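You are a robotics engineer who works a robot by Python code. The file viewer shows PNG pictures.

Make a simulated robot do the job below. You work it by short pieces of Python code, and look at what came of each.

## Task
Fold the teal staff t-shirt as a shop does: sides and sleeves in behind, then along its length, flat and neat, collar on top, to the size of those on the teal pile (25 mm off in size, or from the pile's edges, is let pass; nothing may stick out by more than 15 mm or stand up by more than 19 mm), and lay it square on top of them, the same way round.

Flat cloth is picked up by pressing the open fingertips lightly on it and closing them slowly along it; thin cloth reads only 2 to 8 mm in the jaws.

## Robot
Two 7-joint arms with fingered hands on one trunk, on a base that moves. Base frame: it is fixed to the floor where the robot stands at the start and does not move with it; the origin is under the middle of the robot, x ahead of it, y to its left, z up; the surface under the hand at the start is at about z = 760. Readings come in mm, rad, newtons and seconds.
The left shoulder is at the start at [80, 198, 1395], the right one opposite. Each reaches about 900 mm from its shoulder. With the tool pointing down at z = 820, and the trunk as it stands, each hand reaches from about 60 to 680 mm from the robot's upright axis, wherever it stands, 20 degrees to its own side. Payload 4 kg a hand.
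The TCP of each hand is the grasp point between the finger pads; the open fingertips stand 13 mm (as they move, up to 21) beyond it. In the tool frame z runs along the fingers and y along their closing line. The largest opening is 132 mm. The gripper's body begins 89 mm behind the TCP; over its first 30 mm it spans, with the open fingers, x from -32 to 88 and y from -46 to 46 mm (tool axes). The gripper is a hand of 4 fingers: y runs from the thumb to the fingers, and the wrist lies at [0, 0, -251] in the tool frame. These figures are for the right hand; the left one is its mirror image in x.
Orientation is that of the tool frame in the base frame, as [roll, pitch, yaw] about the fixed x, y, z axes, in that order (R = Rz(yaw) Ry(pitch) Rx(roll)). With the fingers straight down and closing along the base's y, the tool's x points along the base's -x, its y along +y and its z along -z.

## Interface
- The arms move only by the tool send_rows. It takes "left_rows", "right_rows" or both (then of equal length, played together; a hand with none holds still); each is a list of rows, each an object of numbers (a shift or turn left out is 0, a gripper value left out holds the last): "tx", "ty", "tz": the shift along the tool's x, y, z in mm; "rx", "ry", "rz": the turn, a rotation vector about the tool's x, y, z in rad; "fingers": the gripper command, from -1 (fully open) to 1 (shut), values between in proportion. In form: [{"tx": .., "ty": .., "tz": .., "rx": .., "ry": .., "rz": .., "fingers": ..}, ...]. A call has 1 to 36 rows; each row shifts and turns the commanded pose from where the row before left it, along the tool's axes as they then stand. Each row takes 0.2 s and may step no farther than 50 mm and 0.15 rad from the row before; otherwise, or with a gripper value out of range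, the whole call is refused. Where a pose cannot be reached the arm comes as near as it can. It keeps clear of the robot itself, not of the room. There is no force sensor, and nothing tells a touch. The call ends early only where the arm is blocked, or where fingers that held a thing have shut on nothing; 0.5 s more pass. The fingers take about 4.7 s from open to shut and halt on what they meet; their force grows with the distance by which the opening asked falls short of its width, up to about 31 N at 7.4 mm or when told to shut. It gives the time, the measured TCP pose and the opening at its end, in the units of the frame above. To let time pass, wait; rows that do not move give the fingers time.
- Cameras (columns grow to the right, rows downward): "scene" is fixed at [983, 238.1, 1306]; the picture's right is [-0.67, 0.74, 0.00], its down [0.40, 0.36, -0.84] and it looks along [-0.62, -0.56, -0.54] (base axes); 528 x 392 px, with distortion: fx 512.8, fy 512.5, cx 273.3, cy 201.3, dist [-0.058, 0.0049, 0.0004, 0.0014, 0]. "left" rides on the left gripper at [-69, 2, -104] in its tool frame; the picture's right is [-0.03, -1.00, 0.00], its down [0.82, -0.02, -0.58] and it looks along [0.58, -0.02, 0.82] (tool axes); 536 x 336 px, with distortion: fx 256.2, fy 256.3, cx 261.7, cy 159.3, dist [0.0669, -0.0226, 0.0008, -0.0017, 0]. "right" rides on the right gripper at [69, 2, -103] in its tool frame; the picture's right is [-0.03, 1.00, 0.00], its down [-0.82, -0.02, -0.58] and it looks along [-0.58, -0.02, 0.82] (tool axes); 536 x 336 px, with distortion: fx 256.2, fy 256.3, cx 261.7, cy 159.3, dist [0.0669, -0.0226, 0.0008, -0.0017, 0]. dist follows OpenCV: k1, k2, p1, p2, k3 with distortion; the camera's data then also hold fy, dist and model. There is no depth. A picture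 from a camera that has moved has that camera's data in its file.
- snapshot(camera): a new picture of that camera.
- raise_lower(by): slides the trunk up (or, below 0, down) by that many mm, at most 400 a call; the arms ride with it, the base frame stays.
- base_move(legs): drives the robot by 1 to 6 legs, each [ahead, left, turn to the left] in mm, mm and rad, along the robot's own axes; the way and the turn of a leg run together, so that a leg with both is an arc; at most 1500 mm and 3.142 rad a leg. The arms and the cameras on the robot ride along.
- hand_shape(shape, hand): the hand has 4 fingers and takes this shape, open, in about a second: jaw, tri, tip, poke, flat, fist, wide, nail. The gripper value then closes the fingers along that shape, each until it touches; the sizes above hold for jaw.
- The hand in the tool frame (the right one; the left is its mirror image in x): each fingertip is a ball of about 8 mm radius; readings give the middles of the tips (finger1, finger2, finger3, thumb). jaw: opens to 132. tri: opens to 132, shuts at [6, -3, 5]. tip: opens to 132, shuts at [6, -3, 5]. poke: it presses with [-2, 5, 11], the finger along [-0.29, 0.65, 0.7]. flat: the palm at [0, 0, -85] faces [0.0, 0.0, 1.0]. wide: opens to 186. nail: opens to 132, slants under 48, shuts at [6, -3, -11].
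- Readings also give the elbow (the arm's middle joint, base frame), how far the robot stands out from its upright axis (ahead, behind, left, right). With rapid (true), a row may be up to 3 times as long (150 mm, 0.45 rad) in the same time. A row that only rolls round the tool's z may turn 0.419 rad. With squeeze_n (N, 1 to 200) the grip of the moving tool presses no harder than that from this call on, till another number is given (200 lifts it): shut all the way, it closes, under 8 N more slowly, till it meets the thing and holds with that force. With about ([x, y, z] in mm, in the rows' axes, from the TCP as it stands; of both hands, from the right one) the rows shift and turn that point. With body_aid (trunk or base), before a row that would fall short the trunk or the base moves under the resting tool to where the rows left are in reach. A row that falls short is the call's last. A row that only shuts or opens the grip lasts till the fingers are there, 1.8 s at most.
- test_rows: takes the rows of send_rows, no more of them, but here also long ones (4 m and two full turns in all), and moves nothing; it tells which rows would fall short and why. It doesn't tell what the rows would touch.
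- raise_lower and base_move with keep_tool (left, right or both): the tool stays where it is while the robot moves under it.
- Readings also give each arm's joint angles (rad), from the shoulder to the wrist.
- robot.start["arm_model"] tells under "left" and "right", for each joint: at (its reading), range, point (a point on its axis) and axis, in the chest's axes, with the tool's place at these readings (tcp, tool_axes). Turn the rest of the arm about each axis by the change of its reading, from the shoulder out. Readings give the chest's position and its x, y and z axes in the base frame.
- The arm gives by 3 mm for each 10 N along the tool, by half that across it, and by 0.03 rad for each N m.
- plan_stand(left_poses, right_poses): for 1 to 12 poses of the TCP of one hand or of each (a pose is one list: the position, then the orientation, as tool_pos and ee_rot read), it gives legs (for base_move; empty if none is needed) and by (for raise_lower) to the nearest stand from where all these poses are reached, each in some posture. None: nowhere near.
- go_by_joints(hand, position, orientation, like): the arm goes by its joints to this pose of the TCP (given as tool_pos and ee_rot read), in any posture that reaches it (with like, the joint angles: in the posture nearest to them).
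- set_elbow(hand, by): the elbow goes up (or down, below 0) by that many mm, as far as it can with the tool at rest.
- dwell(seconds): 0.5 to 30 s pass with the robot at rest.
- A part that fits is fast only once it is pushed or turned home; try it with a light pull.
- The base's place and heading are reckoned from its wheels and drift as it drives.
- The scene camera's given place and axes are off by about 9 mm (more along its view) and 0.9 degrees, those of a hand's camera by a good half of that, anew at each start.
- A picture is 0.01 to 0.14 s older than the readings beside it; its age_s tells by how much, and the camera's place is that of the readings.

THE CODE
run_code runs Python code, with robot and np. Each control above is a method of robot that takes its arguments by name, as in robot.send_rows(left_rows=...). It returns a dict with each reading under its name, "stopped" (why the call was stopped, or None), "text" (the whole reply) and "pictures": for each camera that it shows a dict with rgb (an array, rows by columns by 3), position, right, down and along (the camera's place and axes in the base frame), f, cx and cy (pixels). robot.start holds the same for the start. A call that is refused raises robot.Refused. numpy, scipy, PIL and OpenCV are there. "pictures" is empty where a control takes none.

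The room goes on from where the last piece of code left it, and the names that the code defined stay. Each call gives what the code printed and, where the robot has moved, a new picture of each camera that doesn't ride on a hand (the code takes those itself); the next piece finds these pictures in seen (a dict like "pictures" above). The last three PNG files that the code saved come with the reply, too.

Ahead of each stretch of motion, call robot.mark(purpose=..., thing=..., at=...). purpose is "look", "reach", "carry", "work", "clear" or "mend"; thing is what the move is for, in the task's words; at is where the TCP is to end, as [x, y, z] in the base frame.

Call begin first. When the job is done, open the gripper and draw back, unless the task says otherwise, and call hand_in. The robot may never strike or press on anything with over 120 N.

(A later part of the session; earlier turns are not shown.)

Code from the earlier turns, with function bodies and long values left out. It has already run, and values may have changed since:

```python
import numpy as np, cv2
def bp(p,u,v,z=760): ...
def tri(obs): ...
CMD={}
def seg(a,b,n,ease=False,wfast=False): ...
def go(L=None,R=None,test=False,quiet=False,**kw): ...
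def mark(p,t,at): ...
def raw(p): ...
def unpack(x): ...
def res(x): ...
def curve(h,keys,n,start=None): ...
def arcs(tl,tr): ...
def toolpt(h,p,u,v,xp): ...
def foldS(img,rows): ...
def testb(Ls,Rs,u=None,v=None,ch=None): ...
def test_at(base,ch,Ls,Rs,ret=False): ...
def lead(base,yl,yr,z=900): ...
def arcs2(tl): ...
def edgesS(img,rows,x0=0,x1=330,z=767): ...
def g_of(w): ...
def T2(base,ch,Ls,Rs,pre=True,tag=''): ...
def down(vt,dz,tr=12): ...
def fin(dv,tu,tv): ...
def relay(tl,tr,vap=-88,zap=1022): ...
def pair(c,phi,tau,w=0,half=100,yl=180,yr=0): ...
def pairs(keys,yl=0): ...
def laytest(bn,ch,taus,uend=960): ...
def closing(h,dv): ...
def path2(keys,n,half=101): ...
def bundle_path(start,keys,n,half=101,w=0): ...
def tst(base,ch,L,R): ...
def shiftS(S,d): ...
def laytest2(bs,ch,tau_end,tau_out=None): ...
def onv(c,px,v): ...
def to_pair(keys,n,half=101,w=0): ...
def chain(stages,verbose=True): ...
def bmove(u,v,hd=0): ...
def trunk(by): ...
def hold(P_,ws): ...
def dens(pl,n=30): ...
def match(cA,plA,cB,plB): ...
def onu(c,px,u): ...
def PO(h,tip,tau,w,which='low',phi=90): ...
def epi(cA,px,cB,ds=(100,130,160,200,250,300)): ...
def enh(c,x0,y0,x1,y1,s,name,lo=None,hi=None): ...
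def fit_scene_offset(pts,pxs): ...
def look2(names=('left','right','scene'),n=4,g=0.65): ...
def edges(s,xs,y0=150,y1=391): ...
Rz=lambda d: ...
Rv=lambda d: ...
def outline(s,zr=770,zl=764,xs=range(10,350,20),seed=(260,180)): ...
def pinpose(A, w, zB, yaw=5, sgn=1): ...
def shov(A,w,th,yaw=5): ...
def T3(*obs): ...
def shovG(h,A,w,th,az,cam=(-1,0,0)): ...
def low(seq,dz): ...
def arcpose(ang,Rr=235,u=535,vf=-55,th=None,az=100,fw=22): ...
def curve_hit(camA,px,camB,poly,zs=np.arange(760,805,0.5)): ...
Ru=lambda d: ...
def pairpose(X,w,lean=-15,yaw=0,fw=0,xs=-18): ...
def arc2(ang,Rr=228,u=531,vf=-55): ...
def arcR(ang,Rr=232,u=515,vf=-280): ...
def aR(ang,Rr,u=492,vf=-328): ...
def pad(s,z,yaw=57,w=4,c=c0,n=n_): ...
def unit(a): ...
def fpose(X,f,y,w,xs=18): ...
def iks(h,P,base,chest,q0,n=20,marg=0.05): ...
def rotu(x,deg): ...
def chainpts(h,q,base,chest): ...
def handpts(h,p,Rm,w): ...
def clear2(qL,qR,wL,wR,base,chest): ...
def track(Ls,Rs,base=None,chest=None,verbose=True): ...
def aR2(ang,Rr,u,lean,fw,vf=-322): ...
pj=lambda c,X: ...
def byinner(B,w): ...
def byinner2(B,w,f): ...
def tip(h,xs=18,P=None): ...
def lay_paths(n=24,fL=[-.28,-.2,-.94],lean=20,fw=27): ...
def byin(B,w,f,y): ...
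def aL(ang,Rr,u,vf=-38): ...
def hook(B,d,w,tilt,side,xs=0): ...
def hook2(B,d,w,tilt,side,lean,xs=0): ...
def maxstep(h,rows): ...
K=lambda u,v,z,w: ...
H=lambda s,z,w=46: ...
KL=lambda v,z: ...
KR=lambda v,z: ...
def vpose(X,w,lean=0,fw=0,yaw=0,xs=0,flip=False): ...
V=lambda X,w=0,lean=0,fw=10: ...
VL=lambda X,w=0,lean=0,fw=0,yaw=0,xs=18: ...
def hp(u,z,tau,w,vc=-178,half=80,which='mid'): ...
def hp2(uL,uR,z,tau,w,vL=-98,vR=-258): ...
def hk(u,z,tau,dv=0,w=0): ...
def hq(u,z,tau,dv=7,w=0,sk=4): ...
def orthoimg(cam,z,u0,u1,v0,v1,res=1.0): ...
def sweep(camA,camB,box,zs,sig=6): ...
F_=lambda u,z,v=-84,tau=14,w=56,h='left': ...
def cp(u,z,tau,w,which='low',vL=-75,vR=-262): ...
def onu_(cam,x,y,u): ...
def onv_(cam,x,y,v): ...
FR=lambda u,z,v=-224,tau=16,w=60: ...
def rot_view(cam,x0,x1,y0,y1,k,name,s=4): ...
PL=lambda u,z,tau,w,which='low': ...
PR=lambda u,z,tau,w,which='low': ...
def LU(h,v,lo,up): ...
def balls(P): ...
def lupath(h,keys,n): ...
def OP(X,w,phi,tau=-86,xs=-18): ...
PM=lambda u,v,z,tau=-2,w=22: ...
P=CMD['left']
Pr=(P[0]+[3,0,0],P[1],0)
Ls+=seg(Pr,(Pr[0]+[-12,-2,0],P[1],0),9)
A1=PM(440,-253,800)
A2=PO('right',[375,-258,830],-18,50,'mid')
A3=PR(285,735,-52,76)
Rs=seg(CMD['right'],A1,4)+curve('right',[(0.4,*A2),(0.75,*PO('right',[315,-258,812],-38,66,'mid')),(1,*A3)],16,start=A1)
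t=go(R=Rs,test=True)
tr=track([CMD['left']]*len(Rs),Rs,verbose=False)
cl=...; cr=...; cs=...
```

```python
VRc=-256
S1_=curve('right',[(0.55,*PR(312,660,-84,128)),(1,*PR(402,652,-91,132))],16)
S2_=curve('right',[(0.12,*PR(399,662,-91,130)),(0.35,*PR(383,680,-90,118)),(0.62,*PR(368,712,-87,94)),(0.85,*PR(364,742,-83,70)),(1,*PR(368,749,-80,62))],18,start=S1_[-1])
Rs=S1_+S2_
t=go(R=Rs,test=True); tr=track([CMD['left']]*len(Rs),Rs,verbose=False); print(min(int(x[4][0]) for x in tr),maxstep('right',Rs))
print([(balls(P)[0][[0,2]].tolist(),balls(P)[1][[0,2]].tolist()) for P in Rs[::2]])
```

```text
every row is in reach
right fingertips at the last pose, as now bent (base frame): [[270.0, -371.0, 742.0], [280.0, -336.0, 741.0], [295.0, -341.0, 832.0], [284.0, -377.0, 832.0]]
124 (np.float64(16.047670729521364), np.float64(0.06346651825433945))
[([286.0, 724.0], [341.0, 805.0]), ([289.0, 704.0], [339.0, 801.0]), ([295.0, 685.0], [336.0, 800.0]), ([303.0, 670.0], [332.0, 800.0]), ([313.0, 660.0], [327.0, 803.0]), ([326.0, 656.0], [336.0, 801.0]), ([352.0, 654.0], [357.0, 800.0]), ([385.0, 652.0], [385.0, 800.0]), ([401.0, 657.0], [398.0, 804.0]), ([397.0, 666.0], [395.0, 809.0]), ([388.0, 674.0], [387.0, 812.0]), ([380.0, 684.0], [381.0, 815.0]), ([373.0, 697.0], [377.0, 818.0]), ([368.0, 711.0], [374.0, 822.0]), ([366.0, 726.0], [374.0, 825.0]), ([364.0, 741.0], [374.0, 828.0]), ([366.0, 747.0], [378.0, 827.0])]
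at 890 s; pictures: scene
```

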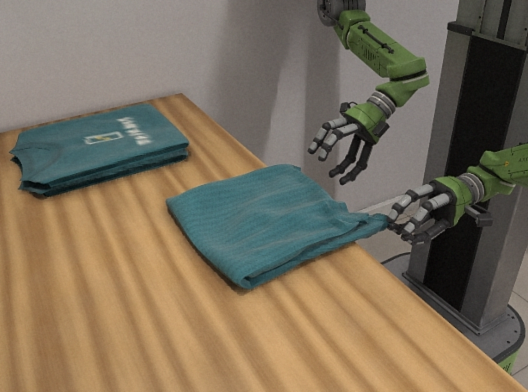

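```python
go(R=S1_); c=look2(('right','scene'),n=4); cr,cs=c['right'],c['scene']
```

```text
t 895.6 stopped None base [  12.7 -170.2    0.2] chest 1292.9
  left [329.4 -21.4 765.3] z [ 99.  -0. -13.] y [-13.  -0. -99.] w 0.0 tips [[-17.4, 6.5, 7.3], [18.0, 6.3, 7.2], [17.9, -9.4, 6.5], [-18.5, -1.8, 4.6]] q [-1.843, -0.724, 0.126, 1.532, 1.112, 2.11, 1.524]
  right [ 395.9 -256.5  725.3] z [100.  -0.   2.] y [   2.   -0. -100.] w 131.2 tips [[18.1, 74.5, 5.3], [-17.7, 73.5, 5.1], [-17.5, -74.3, 4.8], [19.3, -74.2, 4.9]] q [-1.15, -0.258, -0.098, 1.154, 0.812, 1.534, 1.939]
   err left [ 0.3  0.6 -0.4] [-0.2  0.3 -0.1]
   err right [ 0.2 -0.5 -0.6] [-0.2  0.1 -0.1]
at 897 s; pictures: scene, right.png, scene.png
```

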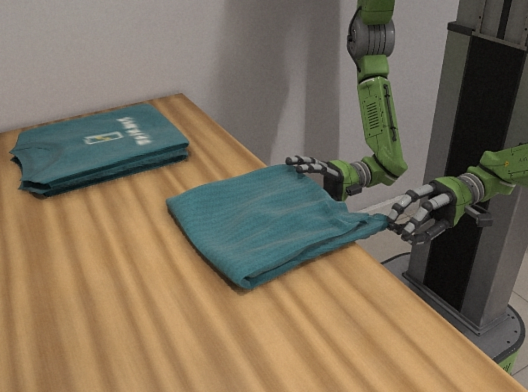

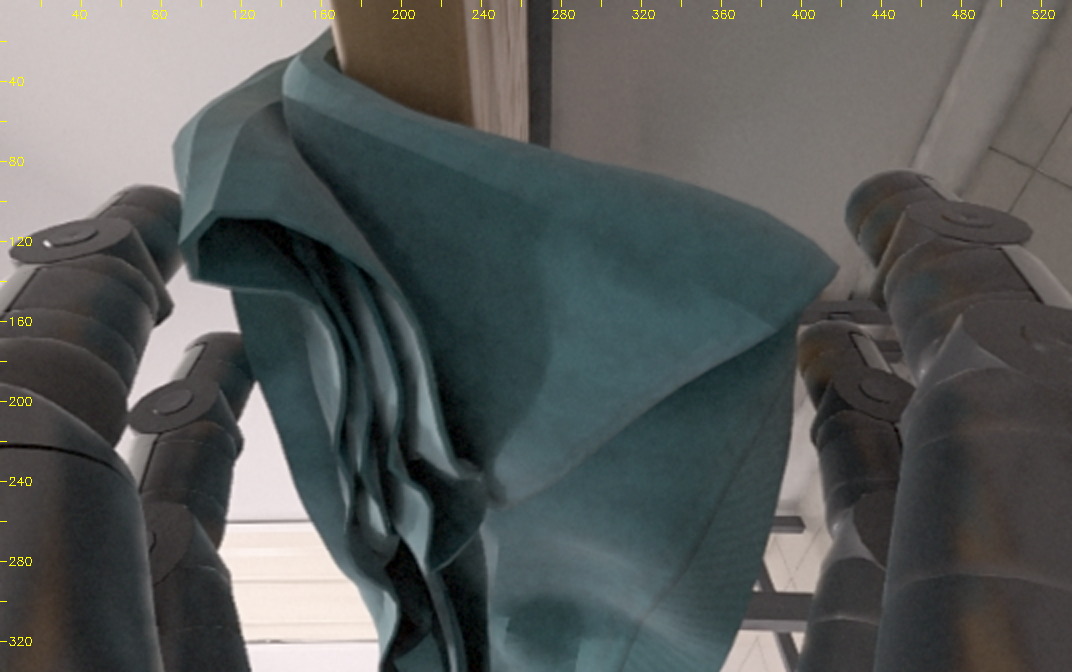

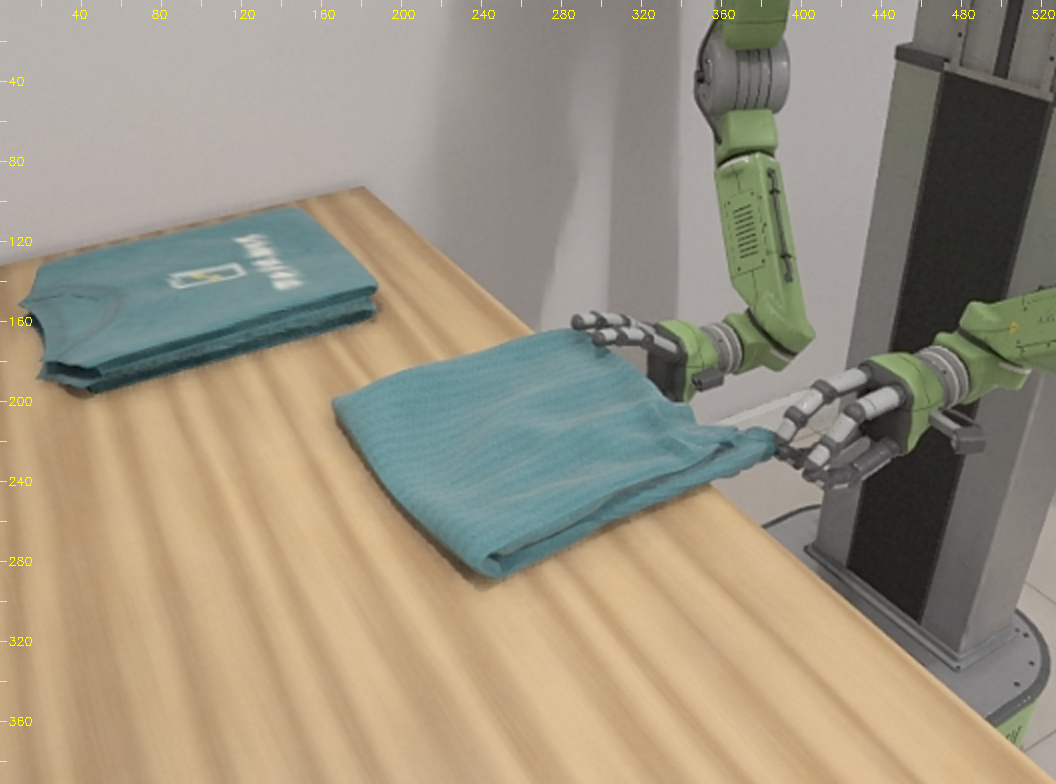

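```python
go(R=S2_); c=look2(n=6); cl,cr,cs=c['left'],c['right'],c['scene']
```

```text
t 903.6 stopped None base [  12.7 -170.2    0.2] chest 1292.9
  left [329.2 -21.7 765.4] z [ 99.  -0. -13.] y [-13.  -0. -99.] w 0.0 tips [[-17.4, 6.5, 7.3], [18.0, 6.3, 7.2], [17.9, -9.4, 6.5], [-18.5, -1.8, 4.6]] q [-1.843, -0.724, 0.126, 1.532, 1.112, 2.11, 1.524]
  right [ 370.2 -256.2  787.2] z [ 99.  -0. -17.] y [-17.   0. -99.] w 61.5 tips [[18.1, 39.2, 4.8], [-17.3, 38.9, 4.4], [-18.1, -37.6, 5.0], [18.1, -39.2, 4.9]] q [-1.321, -0.585, 0.066, 1.663, 1.185, 1.522, 1.524]
   err left [ 0.2  0.3 -0.3] [-0.2  0.3 -0.1]
   err right [ 0.4 -0.2 -1.1] [-0.  -0.2 -0.1]
at 907 s; pictures: scene, left.png, right.png, scene.png
```

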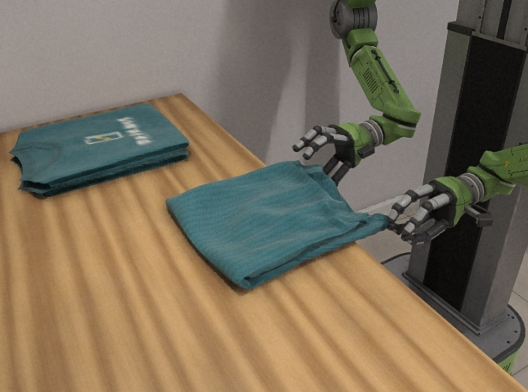

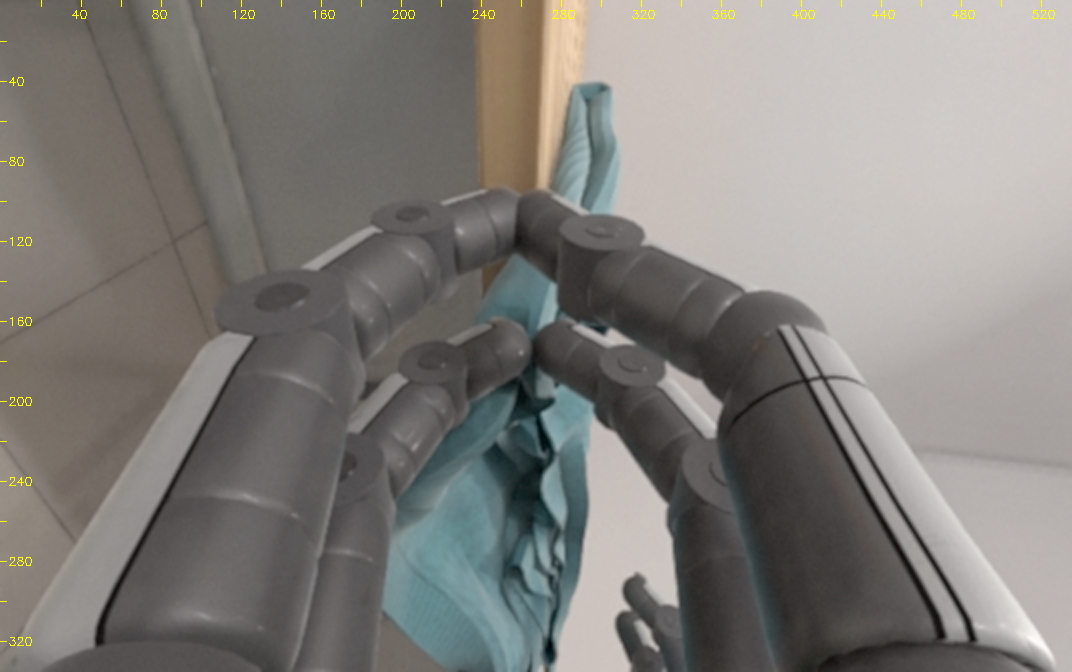

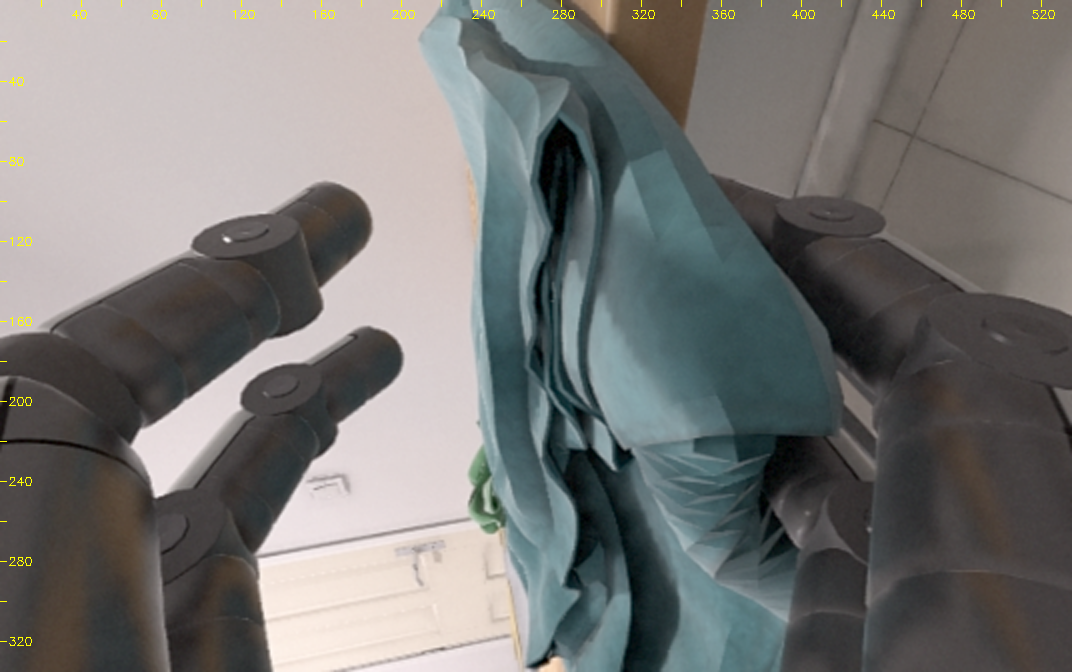

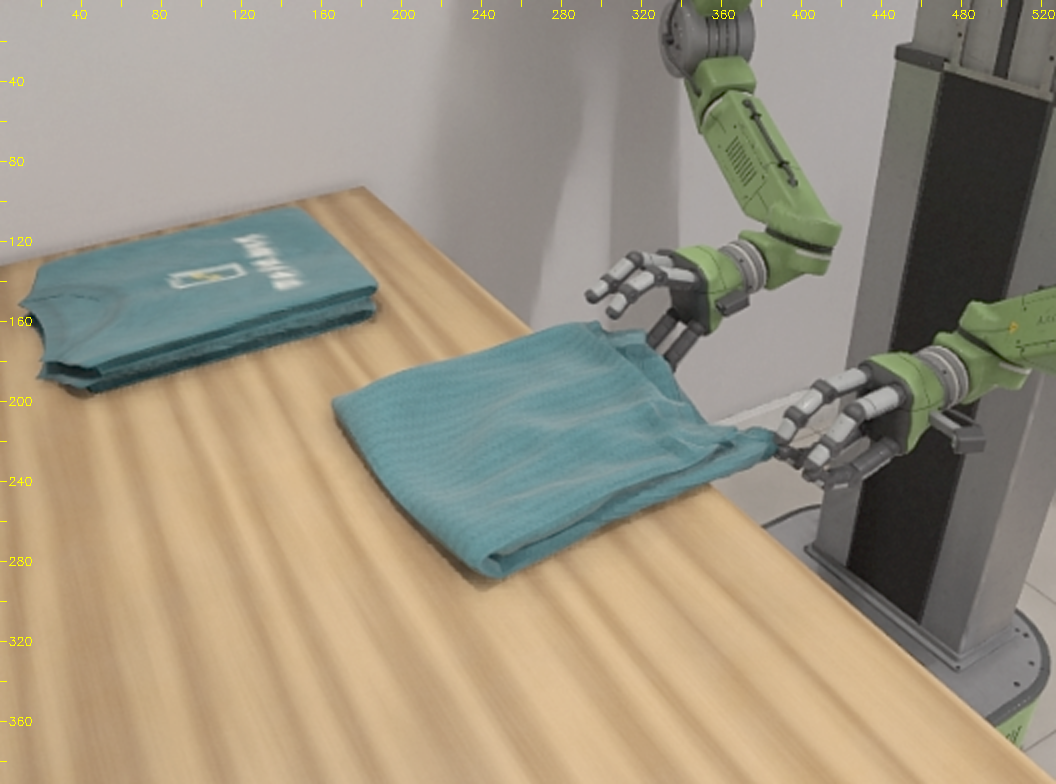

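```python
c=look2(n=12); cl,cr,cs=c['left'],c['right'],c['scene']
rot_view(cr,200,470,0,336,-1,'a.png',3.4); enh(cs,270,135,400,235,9,'b.png'); rot_view(cl,170,320,180,336,1,'c.png',6)
print(cr['position'])
for nm,p in [('corner',(418,215)),('flap edge',(350,218)),('crumple',(385,230)),('crumple2',(365,292)),('hem',(280,58)),('hem2',(265,180))]:
    print(nm,[onv_(cr,*p,v).round().tolist() for v in (-290,-275,-260,-245)])
for p in [(322,165),(299,160),(335,190)]: print(p,[onv_(cs,p[0],p[1]+3,v).round().tolist() for v in (-290,-260,-200)])
print(tri([(cr,(418,215)),(cs,(322,168))]),tri([(cr,(280,58)),(cs,(299,163))]))
```

```text
[ 272.3 -319.5  801.7]
corner [[295.0, -290.0, 775.0], [306.0, -275.0, 762.0], [318.0, -260.0, 748.0], [329.0, -245.0, 735.0]]
flap edge [[296.0, -290.0, 785.0], [308.0, -275.0, 777.0], [320.0, -260.0, 768.0], [332.0, -245.0, 760.0]]
crumple [[293.0, -290.0, 781.0], [304.0, -275.0, 771.0], [314.0, -260.0, 761.0], [325.0, -245.0, 750.0]]
crumple2 [[286.0, -290.0, 788.0], [292.0, -275.0, 782.0], [299.0, -260.0, 775.0], [306.0, -245.0, 768.0]]
hem [[387.0, -290.0, 775.0], [445.0, -275.0, 761.0], [504.0, -260.0, 747.0], [562.0, -245.0, 734.0]]
hem2 [[307.0, -290.0, 796.0], [325.0, -275.0, 793.0], [342.0, -260.0, 790.0], [360.0, -245.0, 787.0]]
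(322, 165) [[315.0, -290.0, 760.0], [337.0, -260.0, 780.0], [380.0, -200.0, 822.0]]
(299, 160) [[374.0, -290.0, 788.0], [393.0, -260.0, 808.0], [432.0, -200.0, 847.0]]
(335, 190) [[276.0, -290.0, 684.0], [299.0, -260.0, 708.0], [346.0, -200.0, 755.0]]
(array([ 312.2, -280.6,  762.7]), [8.2, 8.2]) (array([ 367.7, -296.7,  781.1]), [2.4, 2.4])
at 913 s; pictures: a.png, b.png, c.png
```

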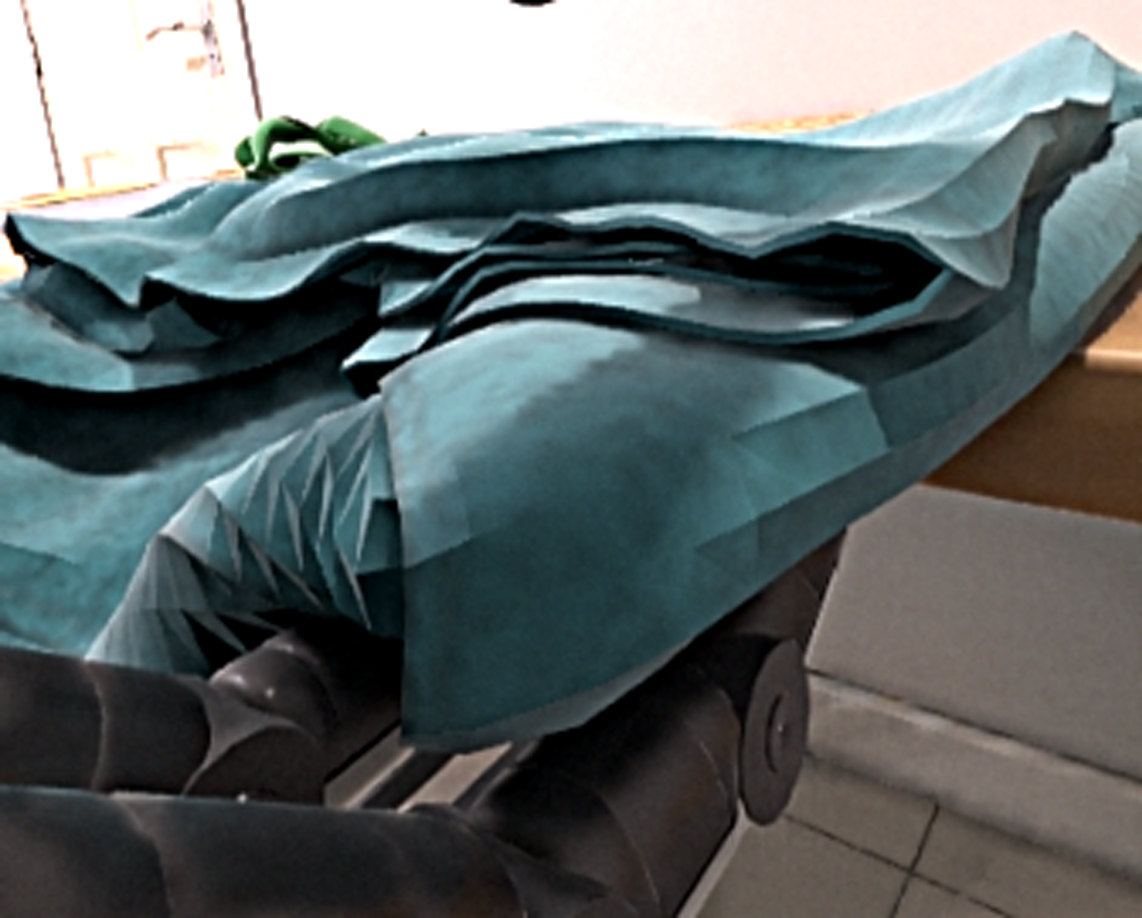

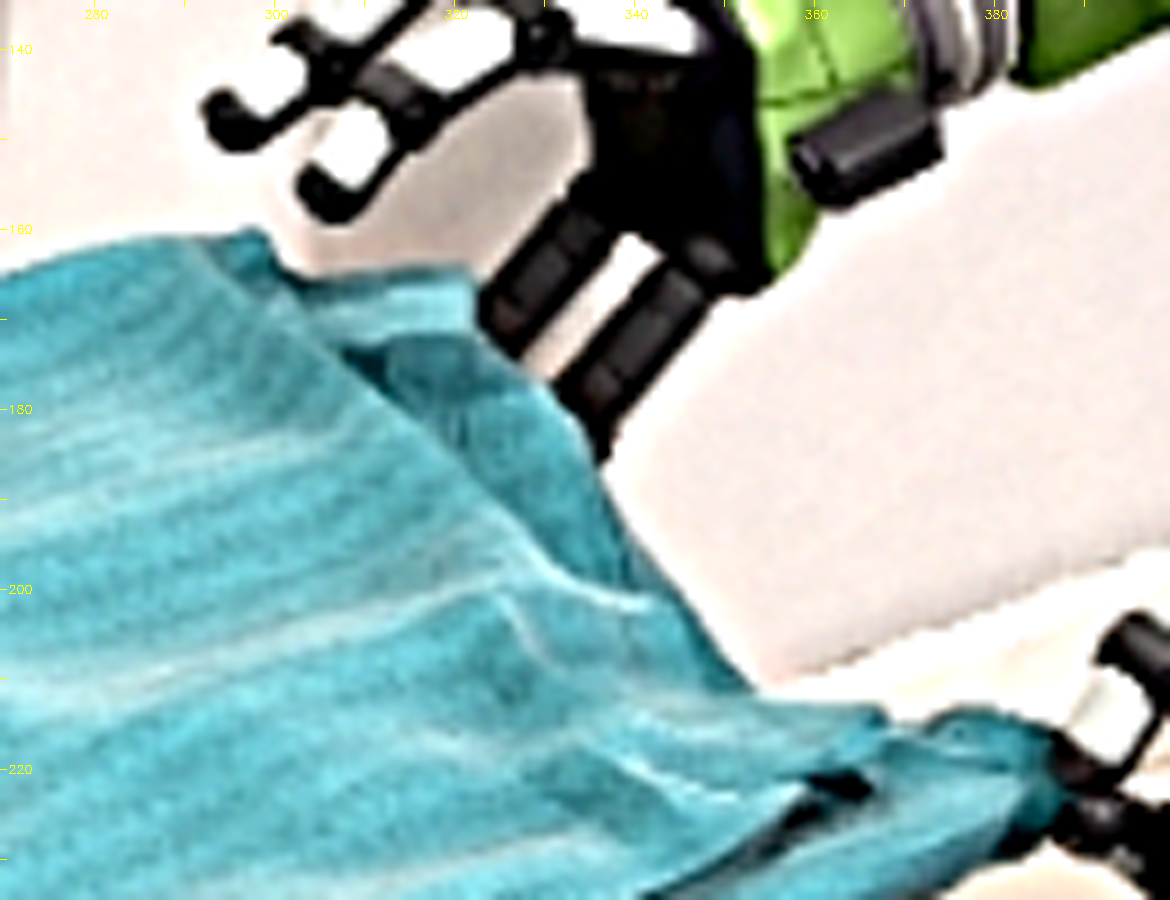

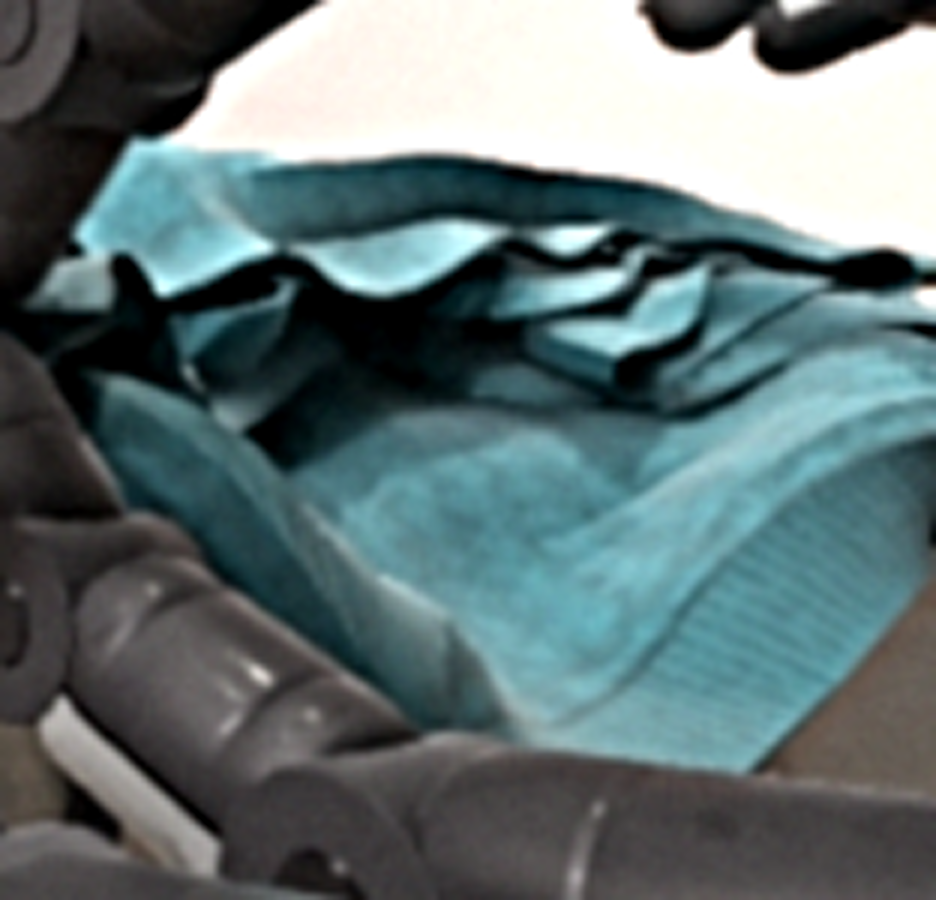

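```python
Rs=lupath('right',[(0.15,-256,370,744,374,815),(0.45,-256,391,745,394,811),(0.7,-256,391,752,395,795),(1,-256,391,757,394,773.2)],22)
Rs+=[(Rs[-1][0],Rs[-1][1],0)]*2
t=go(R=Rs,test=True); print(maxstep('right',Rs))
if 'every row' in t['text']:
    go(R=Rs); c=look2(n=6); cl,cr,cs=c['left'],c['right'],c['scene']
```

```text
every row is in reach
right fingertips at the last pose, as now bent (base frame): [[287.0, -376.0, 726.0], [298.0, -342.0, 726.0], [311.0, -346.0, 802.0], [300.0, -381.0, 803.0]]
(np.float64(4.46924019348881), np.float64(0.04251451310679023))
t 920.5 stopped None base [  12.7 -170.2    0.2] chest 1292.9
  left [329.  -21.7 765.5] z [ 99.  -0. -13.] y [-13.  -0. -99.] w 0.0 tips [[-17.4, 6.5, 7.3], [18.0, 6.3, 7.2], [17.9, -9.4, 6.5], [-18.5, -1.8, 4.6]] q [-1.843, -0.724, 0.126, 1.532, 1.112, 2.11, 1.524]
  right [ 387.8 -255.5  765.9] z [ 98.  -0. -18.] y [-18.  -0. -98.] w 16.3 tips [[18.5, 9.1, 2.3], [-18.0, 10.0, 3.3], [-18.5, -9.5, 2.1], [19.1, -9.3, 2.1]] q [-1.182, -0.527, 0.049, 1.574, 1.176, 1.36, 1.628]
   err left [ 0.   0.3 -0.2] [-0.2  0.3 -0.1]
   err right [ 0.2  0.5 -0.1] [-0.1 -0.3 -0.2]
at 923 s; pictures: scene, left.png, right.png, scene.png
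```

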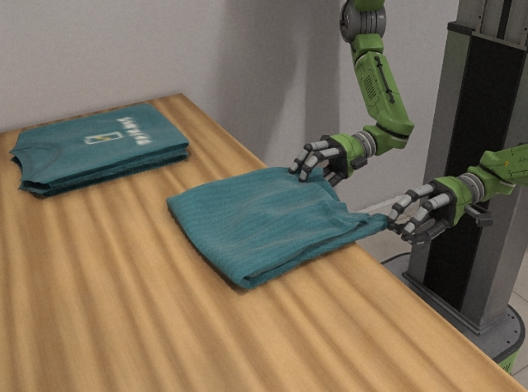

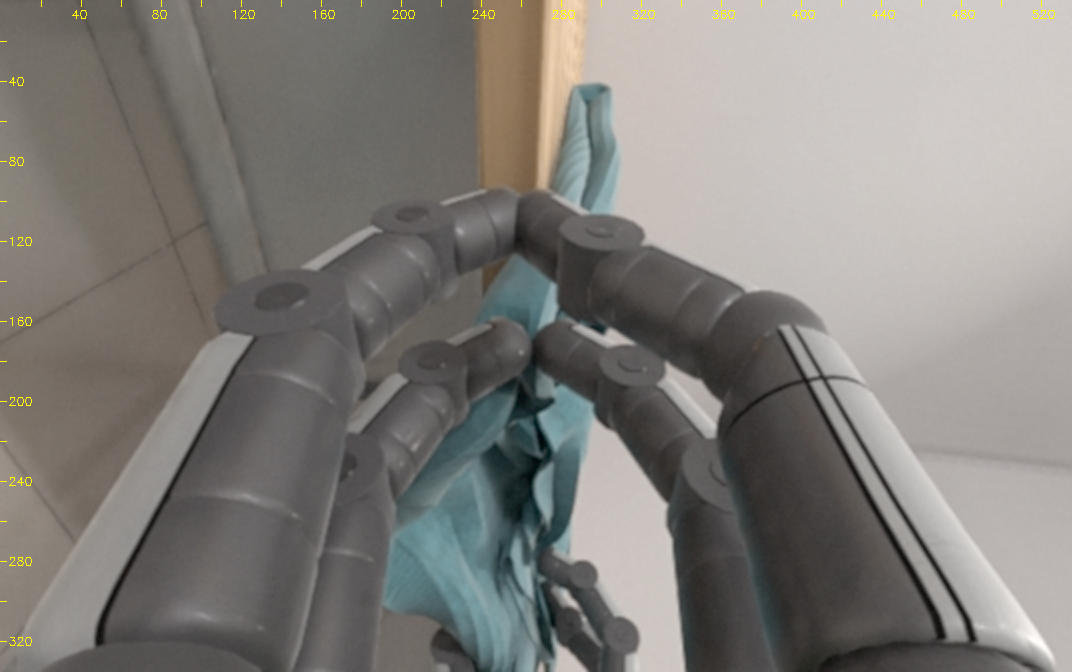

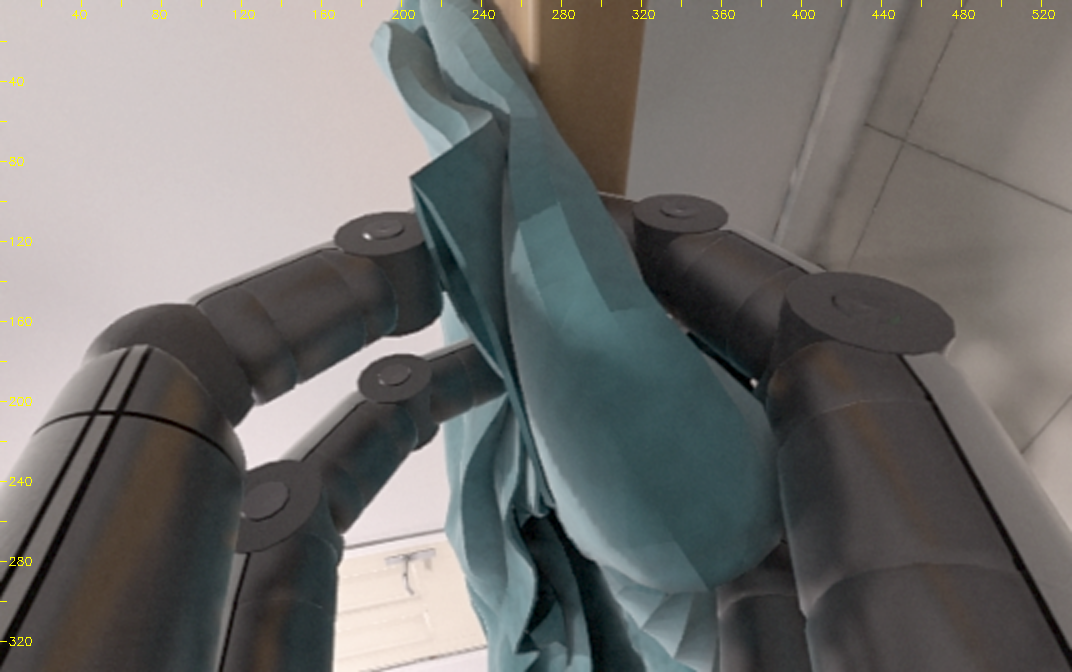

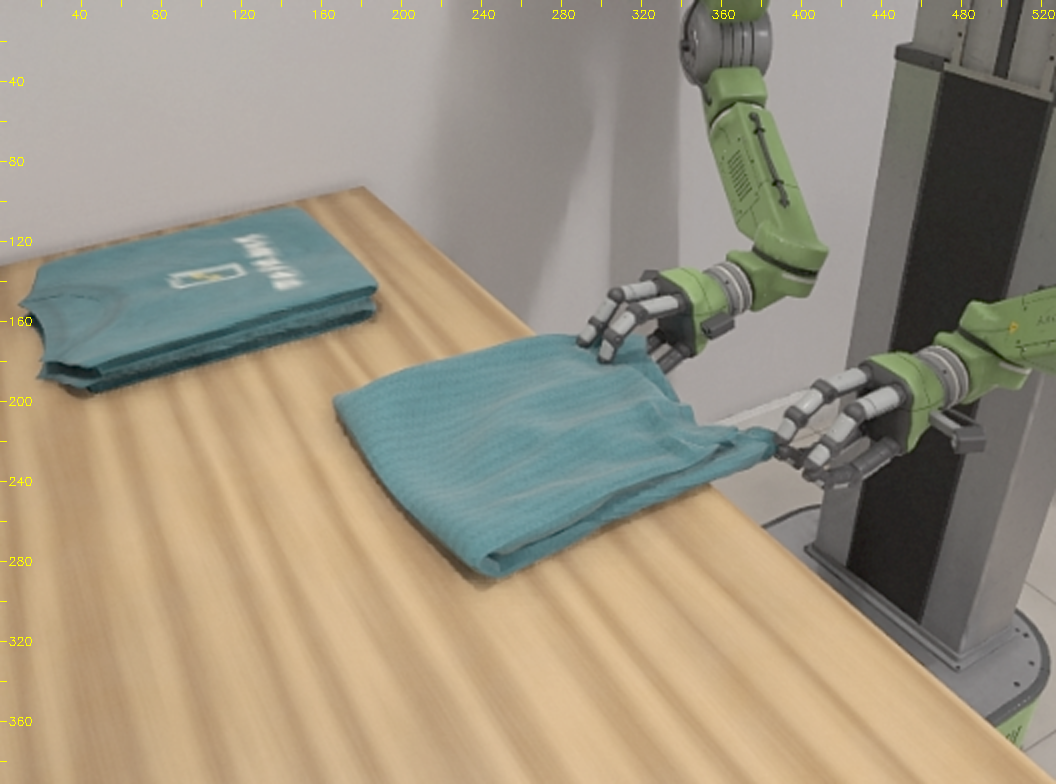

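```python
VLc=-88
mark('reach','teal staff t-shirt: collar end',[392,-88,765])
P=CMD['left']; lo,up=balls(P); print(lo,up)
K0=(P[0]+[-2,0,0],PO('left',[0,0,0],-78,0)[1],26)
K1=PO('left',[312,-28,738],-64,52,'low'); K2=PO('left',[292,-80,722],-55,78,'low')
Ls=seg(P,K0,5)+curve('left',[(0.45,*K1),(1,*K2)],10,start=K0)
t=go(L=Ls,test=True); tr=track(Ls,[CMD['right']]*len(Ls),verbose=False); print(min(int(x[4][0]) for x in tr),maxstep('left',Ls))
if 'every row' in t['text'] and min(x[4][0] for x in tr)>10:
    go(L=Ls); c=look2(n=8); cl,cr,cs=c['left'],c['right'],c['scene']
```

```text
[333. -22. 757.] [335. -22. 773.]
every row is in reach
left fingertips at the last pose, as now bent (base frame): [[284.0, -153.0, 753.0], [274.0, -188.0, 754.0], [282.0, -190.0, 766.0], [288.0, -154.0, 762.0]]
71 (np.float64(13.816871979554845), np.float64(0.05429913228426817))
t 927.2 stopped None base [  12.7 -170.2    0.2] chest 1292.9
  left [314.9 -80.  763. ] z [ 82.   0. -57.] y [-57.  -0. -82.] w 76.8 tips [[-18.4, 46.3, 4.5], [18.0, 46.4, 5.4], [18.1, -46.4, 4.4], [-17.8, -46.9, 4.8]] q [-1.414, -0.831, 0.284, 1.869, 1.691, 1.548, 1.234]
  right [ 387.9 -255.7  765.9] z [ 98.  -0. -18.] y [-18.   0. -98.] w 16.3 tips [[18.5, 9.1, 2.3], [-18.0, 10.0, 3.3], [-18.5, -9.5, 2.1], [19.1, -9.3, 2.1]] q [-1.182, -0.527, 0.049, 1.574, 1.176, 1.36, 1.628]
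   err left [ 0.1  0.  -0.4] [-0.   0.1  0.1]
   err right [ 0.3  0.3 -0.1] [-0.  -0.3 -0.2]
at 928 s; pictures: scene, left.png, right.png, scene.png
```

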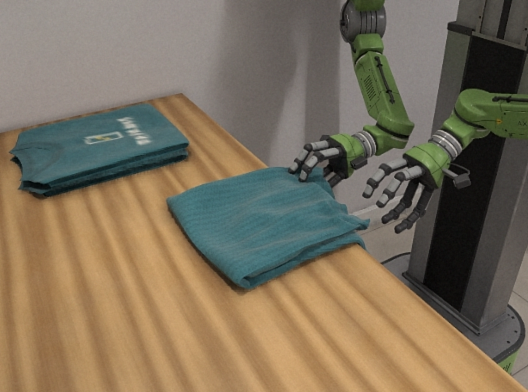

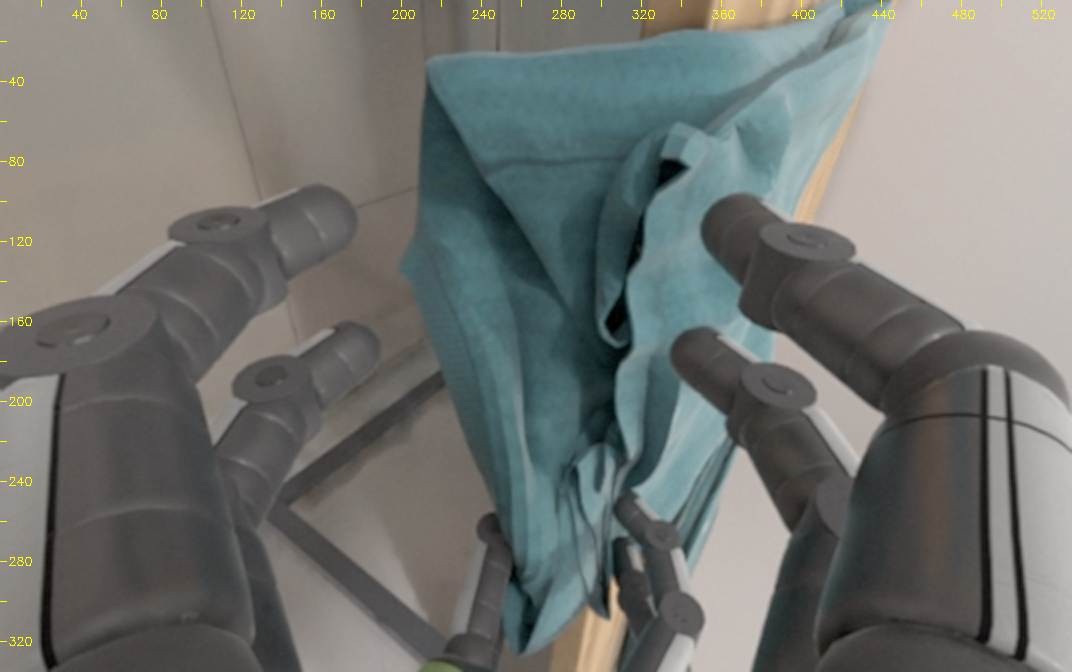

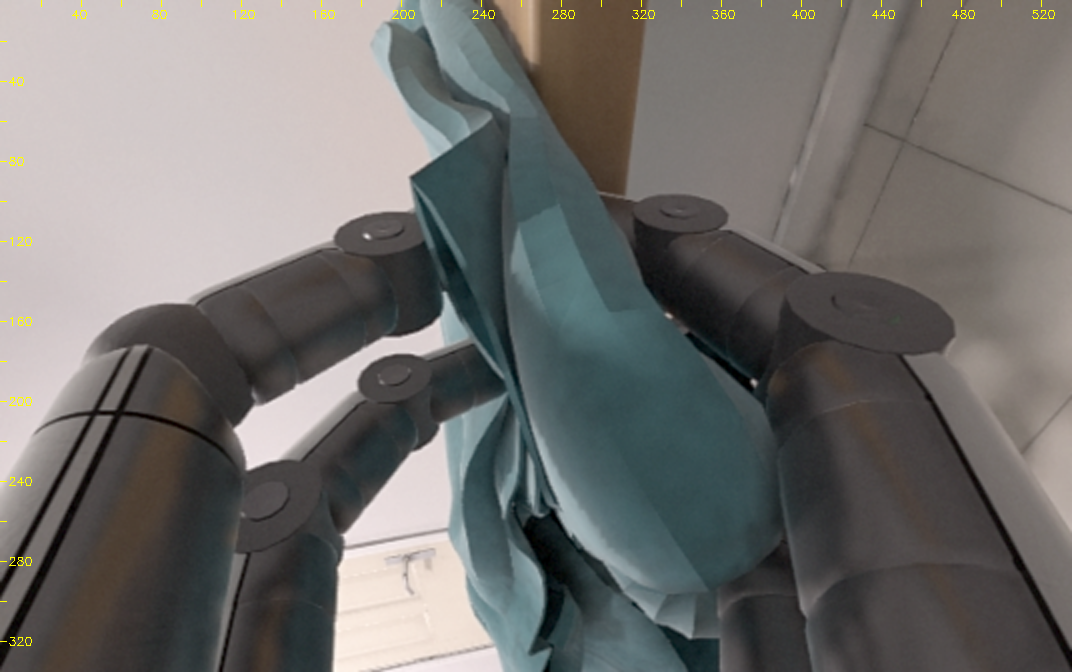

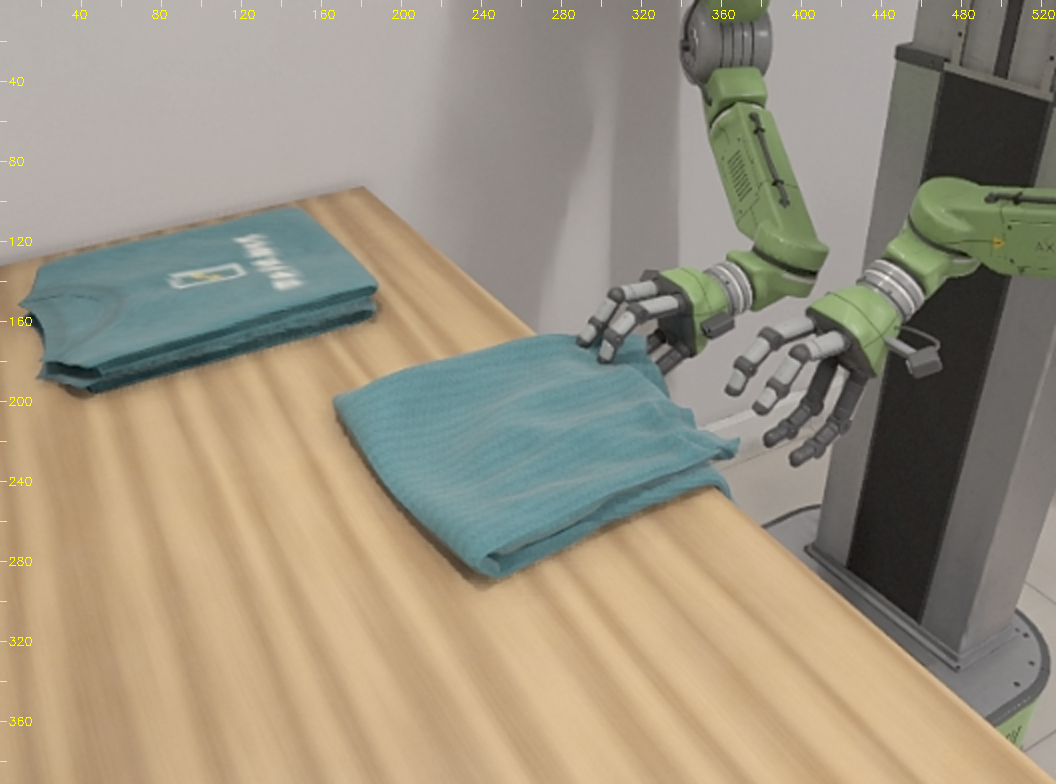

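```python
print(cl['position'])
for nm,p in [('L fold end',(212,30)),('edge',(208,80)),('neckL',(199,132)),('hem corner',(338,61)),('hem',(320,110)),('hem2',(313,165)),('flap seam',(306,172)),('flap edge',(298,120))]:
    print(nm,[onu_(cl,*p,u).round().tolist()+[round(float(np.hypot(u-411,onu_(cl,*p,u)[2]-763)))] for u in (345,360,375,390)])
print(tri([(cl,(338,61)),(cs,(368,221))]))
rot_view(cl,190,450,0,336,1,'a.png',3.3)
```

```text
[229.3 -12.  819.4]
L fold end [[345.0, -38.0, 705.0, 88], [360.0, -41.0, 690.0, 89], [375.0, -44.0, 675.0, 95], [390.0, -48.0, 660.0, 105]]
edge [[345.0, -67.0, 697.0, 93], [360.0, -74.0, 681.0, 96], [375.0, -81.0, 665.0, 104], [390.0, -88.0, 649.0, 116]]
neckL [[345.0, -110.0, 681.0, 105], [360.0, -123.0, 663.0, 112], [375.0, -136.0, 645.0, 123], [390.0, -149.0, 627.0, 137]]
hem corner [[345.0, -42.0, 779.0, 68], [360.0, -46.0, 774.0, 52], [375.0, -49.0, 769.0, 37], [390.0, -53.0, 764.0, 21]]
hem [[345.0, -66.0, 775.0, 67], [360.0, -73.0, 769.0, 51], [375.0, -80.0, 764.0, 36], [390.0, -87.0, 758.0, 22]]
hem2 [[345.0, -100.0, 776.0, 67], [360.0, -111.0, 771.0, 52], [375.0, -122.0, 765.0, 36], [390.0, -134.0, 760.0, 21]]
flap seam [[345.0, -107.0, 773.0, 67], [360.0, -119.0, 767.0, 51], [375.0, -131.0, 761.0, 36], [390.0, -143.0, 755.0, 23]]
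flap edge [[345.0, -75.0, 764.0, 66], [360.0, -83.0, 756.0, 51], [375.0, -91.0, 749.0, 39], [390.0, -99.0, 742.0, 30]]
(array([375.2, -55.9, 775.8]), [9.3, 9.3])
at 928 s; pictures: a.png
```

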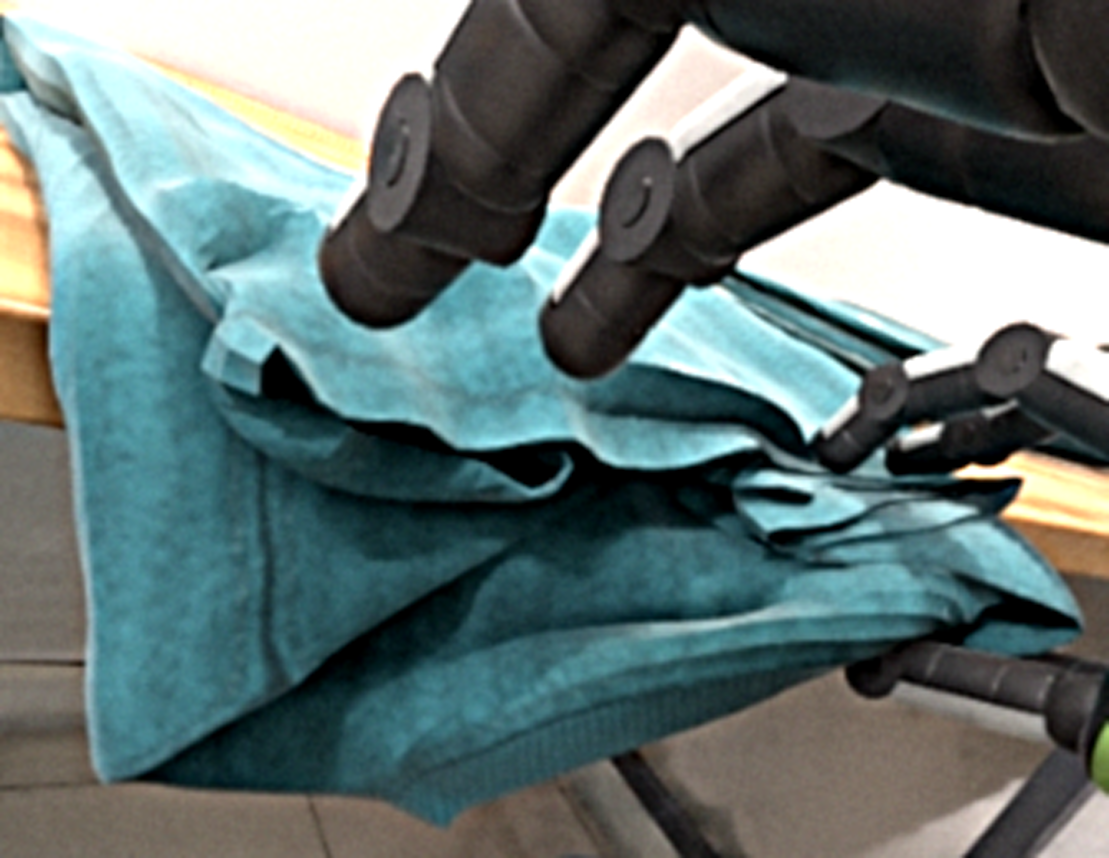

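```python
Lv2=cl
Ls=seg(CMD['left'],PL(308,657,-80,132),11,ease=True)
t=go(L=Ls,test=True)
if 'every row' in t['text']:
    go(L=Ls); c=look2(('left','scene'),n=8); cl,cs=c['left'],c['scene']
```

```text
every row is in reach
left fingertips at the last pose, as now bent (base frame): [[278.0, -160.0, 683.0], [268.0, -194.0, 684.0], [283.0, -199.0, 776.0], [294.0, -164.0, 776.0]]
t 930.7 stopped None base [  12.7 -170.2    0.2] chest 1292.9
  left [316.  -87.8 731. ] z [ 99.  -1. -17.] y [-17.  -0. -99.] w 131.9 tips [[-18.0, 75.5, 5.4], [17.5, 73.9, 5.2], [17.1, -73.9, 4.2], [-18.3, -73.8, 6.2]] q [-1.787, -0.52, 0.12, 1.36, 1.164, 2.011, 1.545]
  right [ 387.8 -255.7  766. ] z [ 98.  -0. -18.] y [-18.   0. -98.] w 16.3 tips [[18.5, 9.1, 2.3], [-18.0, 10.0, 3.3], [-18.5, -9.5, 2.1], [19.1, -9.3, 2.1]] q [-1.182, -0.527, 0.049, 1.574, 1.176, 1.36, 1.628]
   err left [0.1 0.2 0.3] [-0.1 -0.2 -0.3]
   err right [ 0.2  0.3 -0. ] [-0.  -0.3 -0.2]
at 931 s; pictures: scene, left.png, scene.png
```

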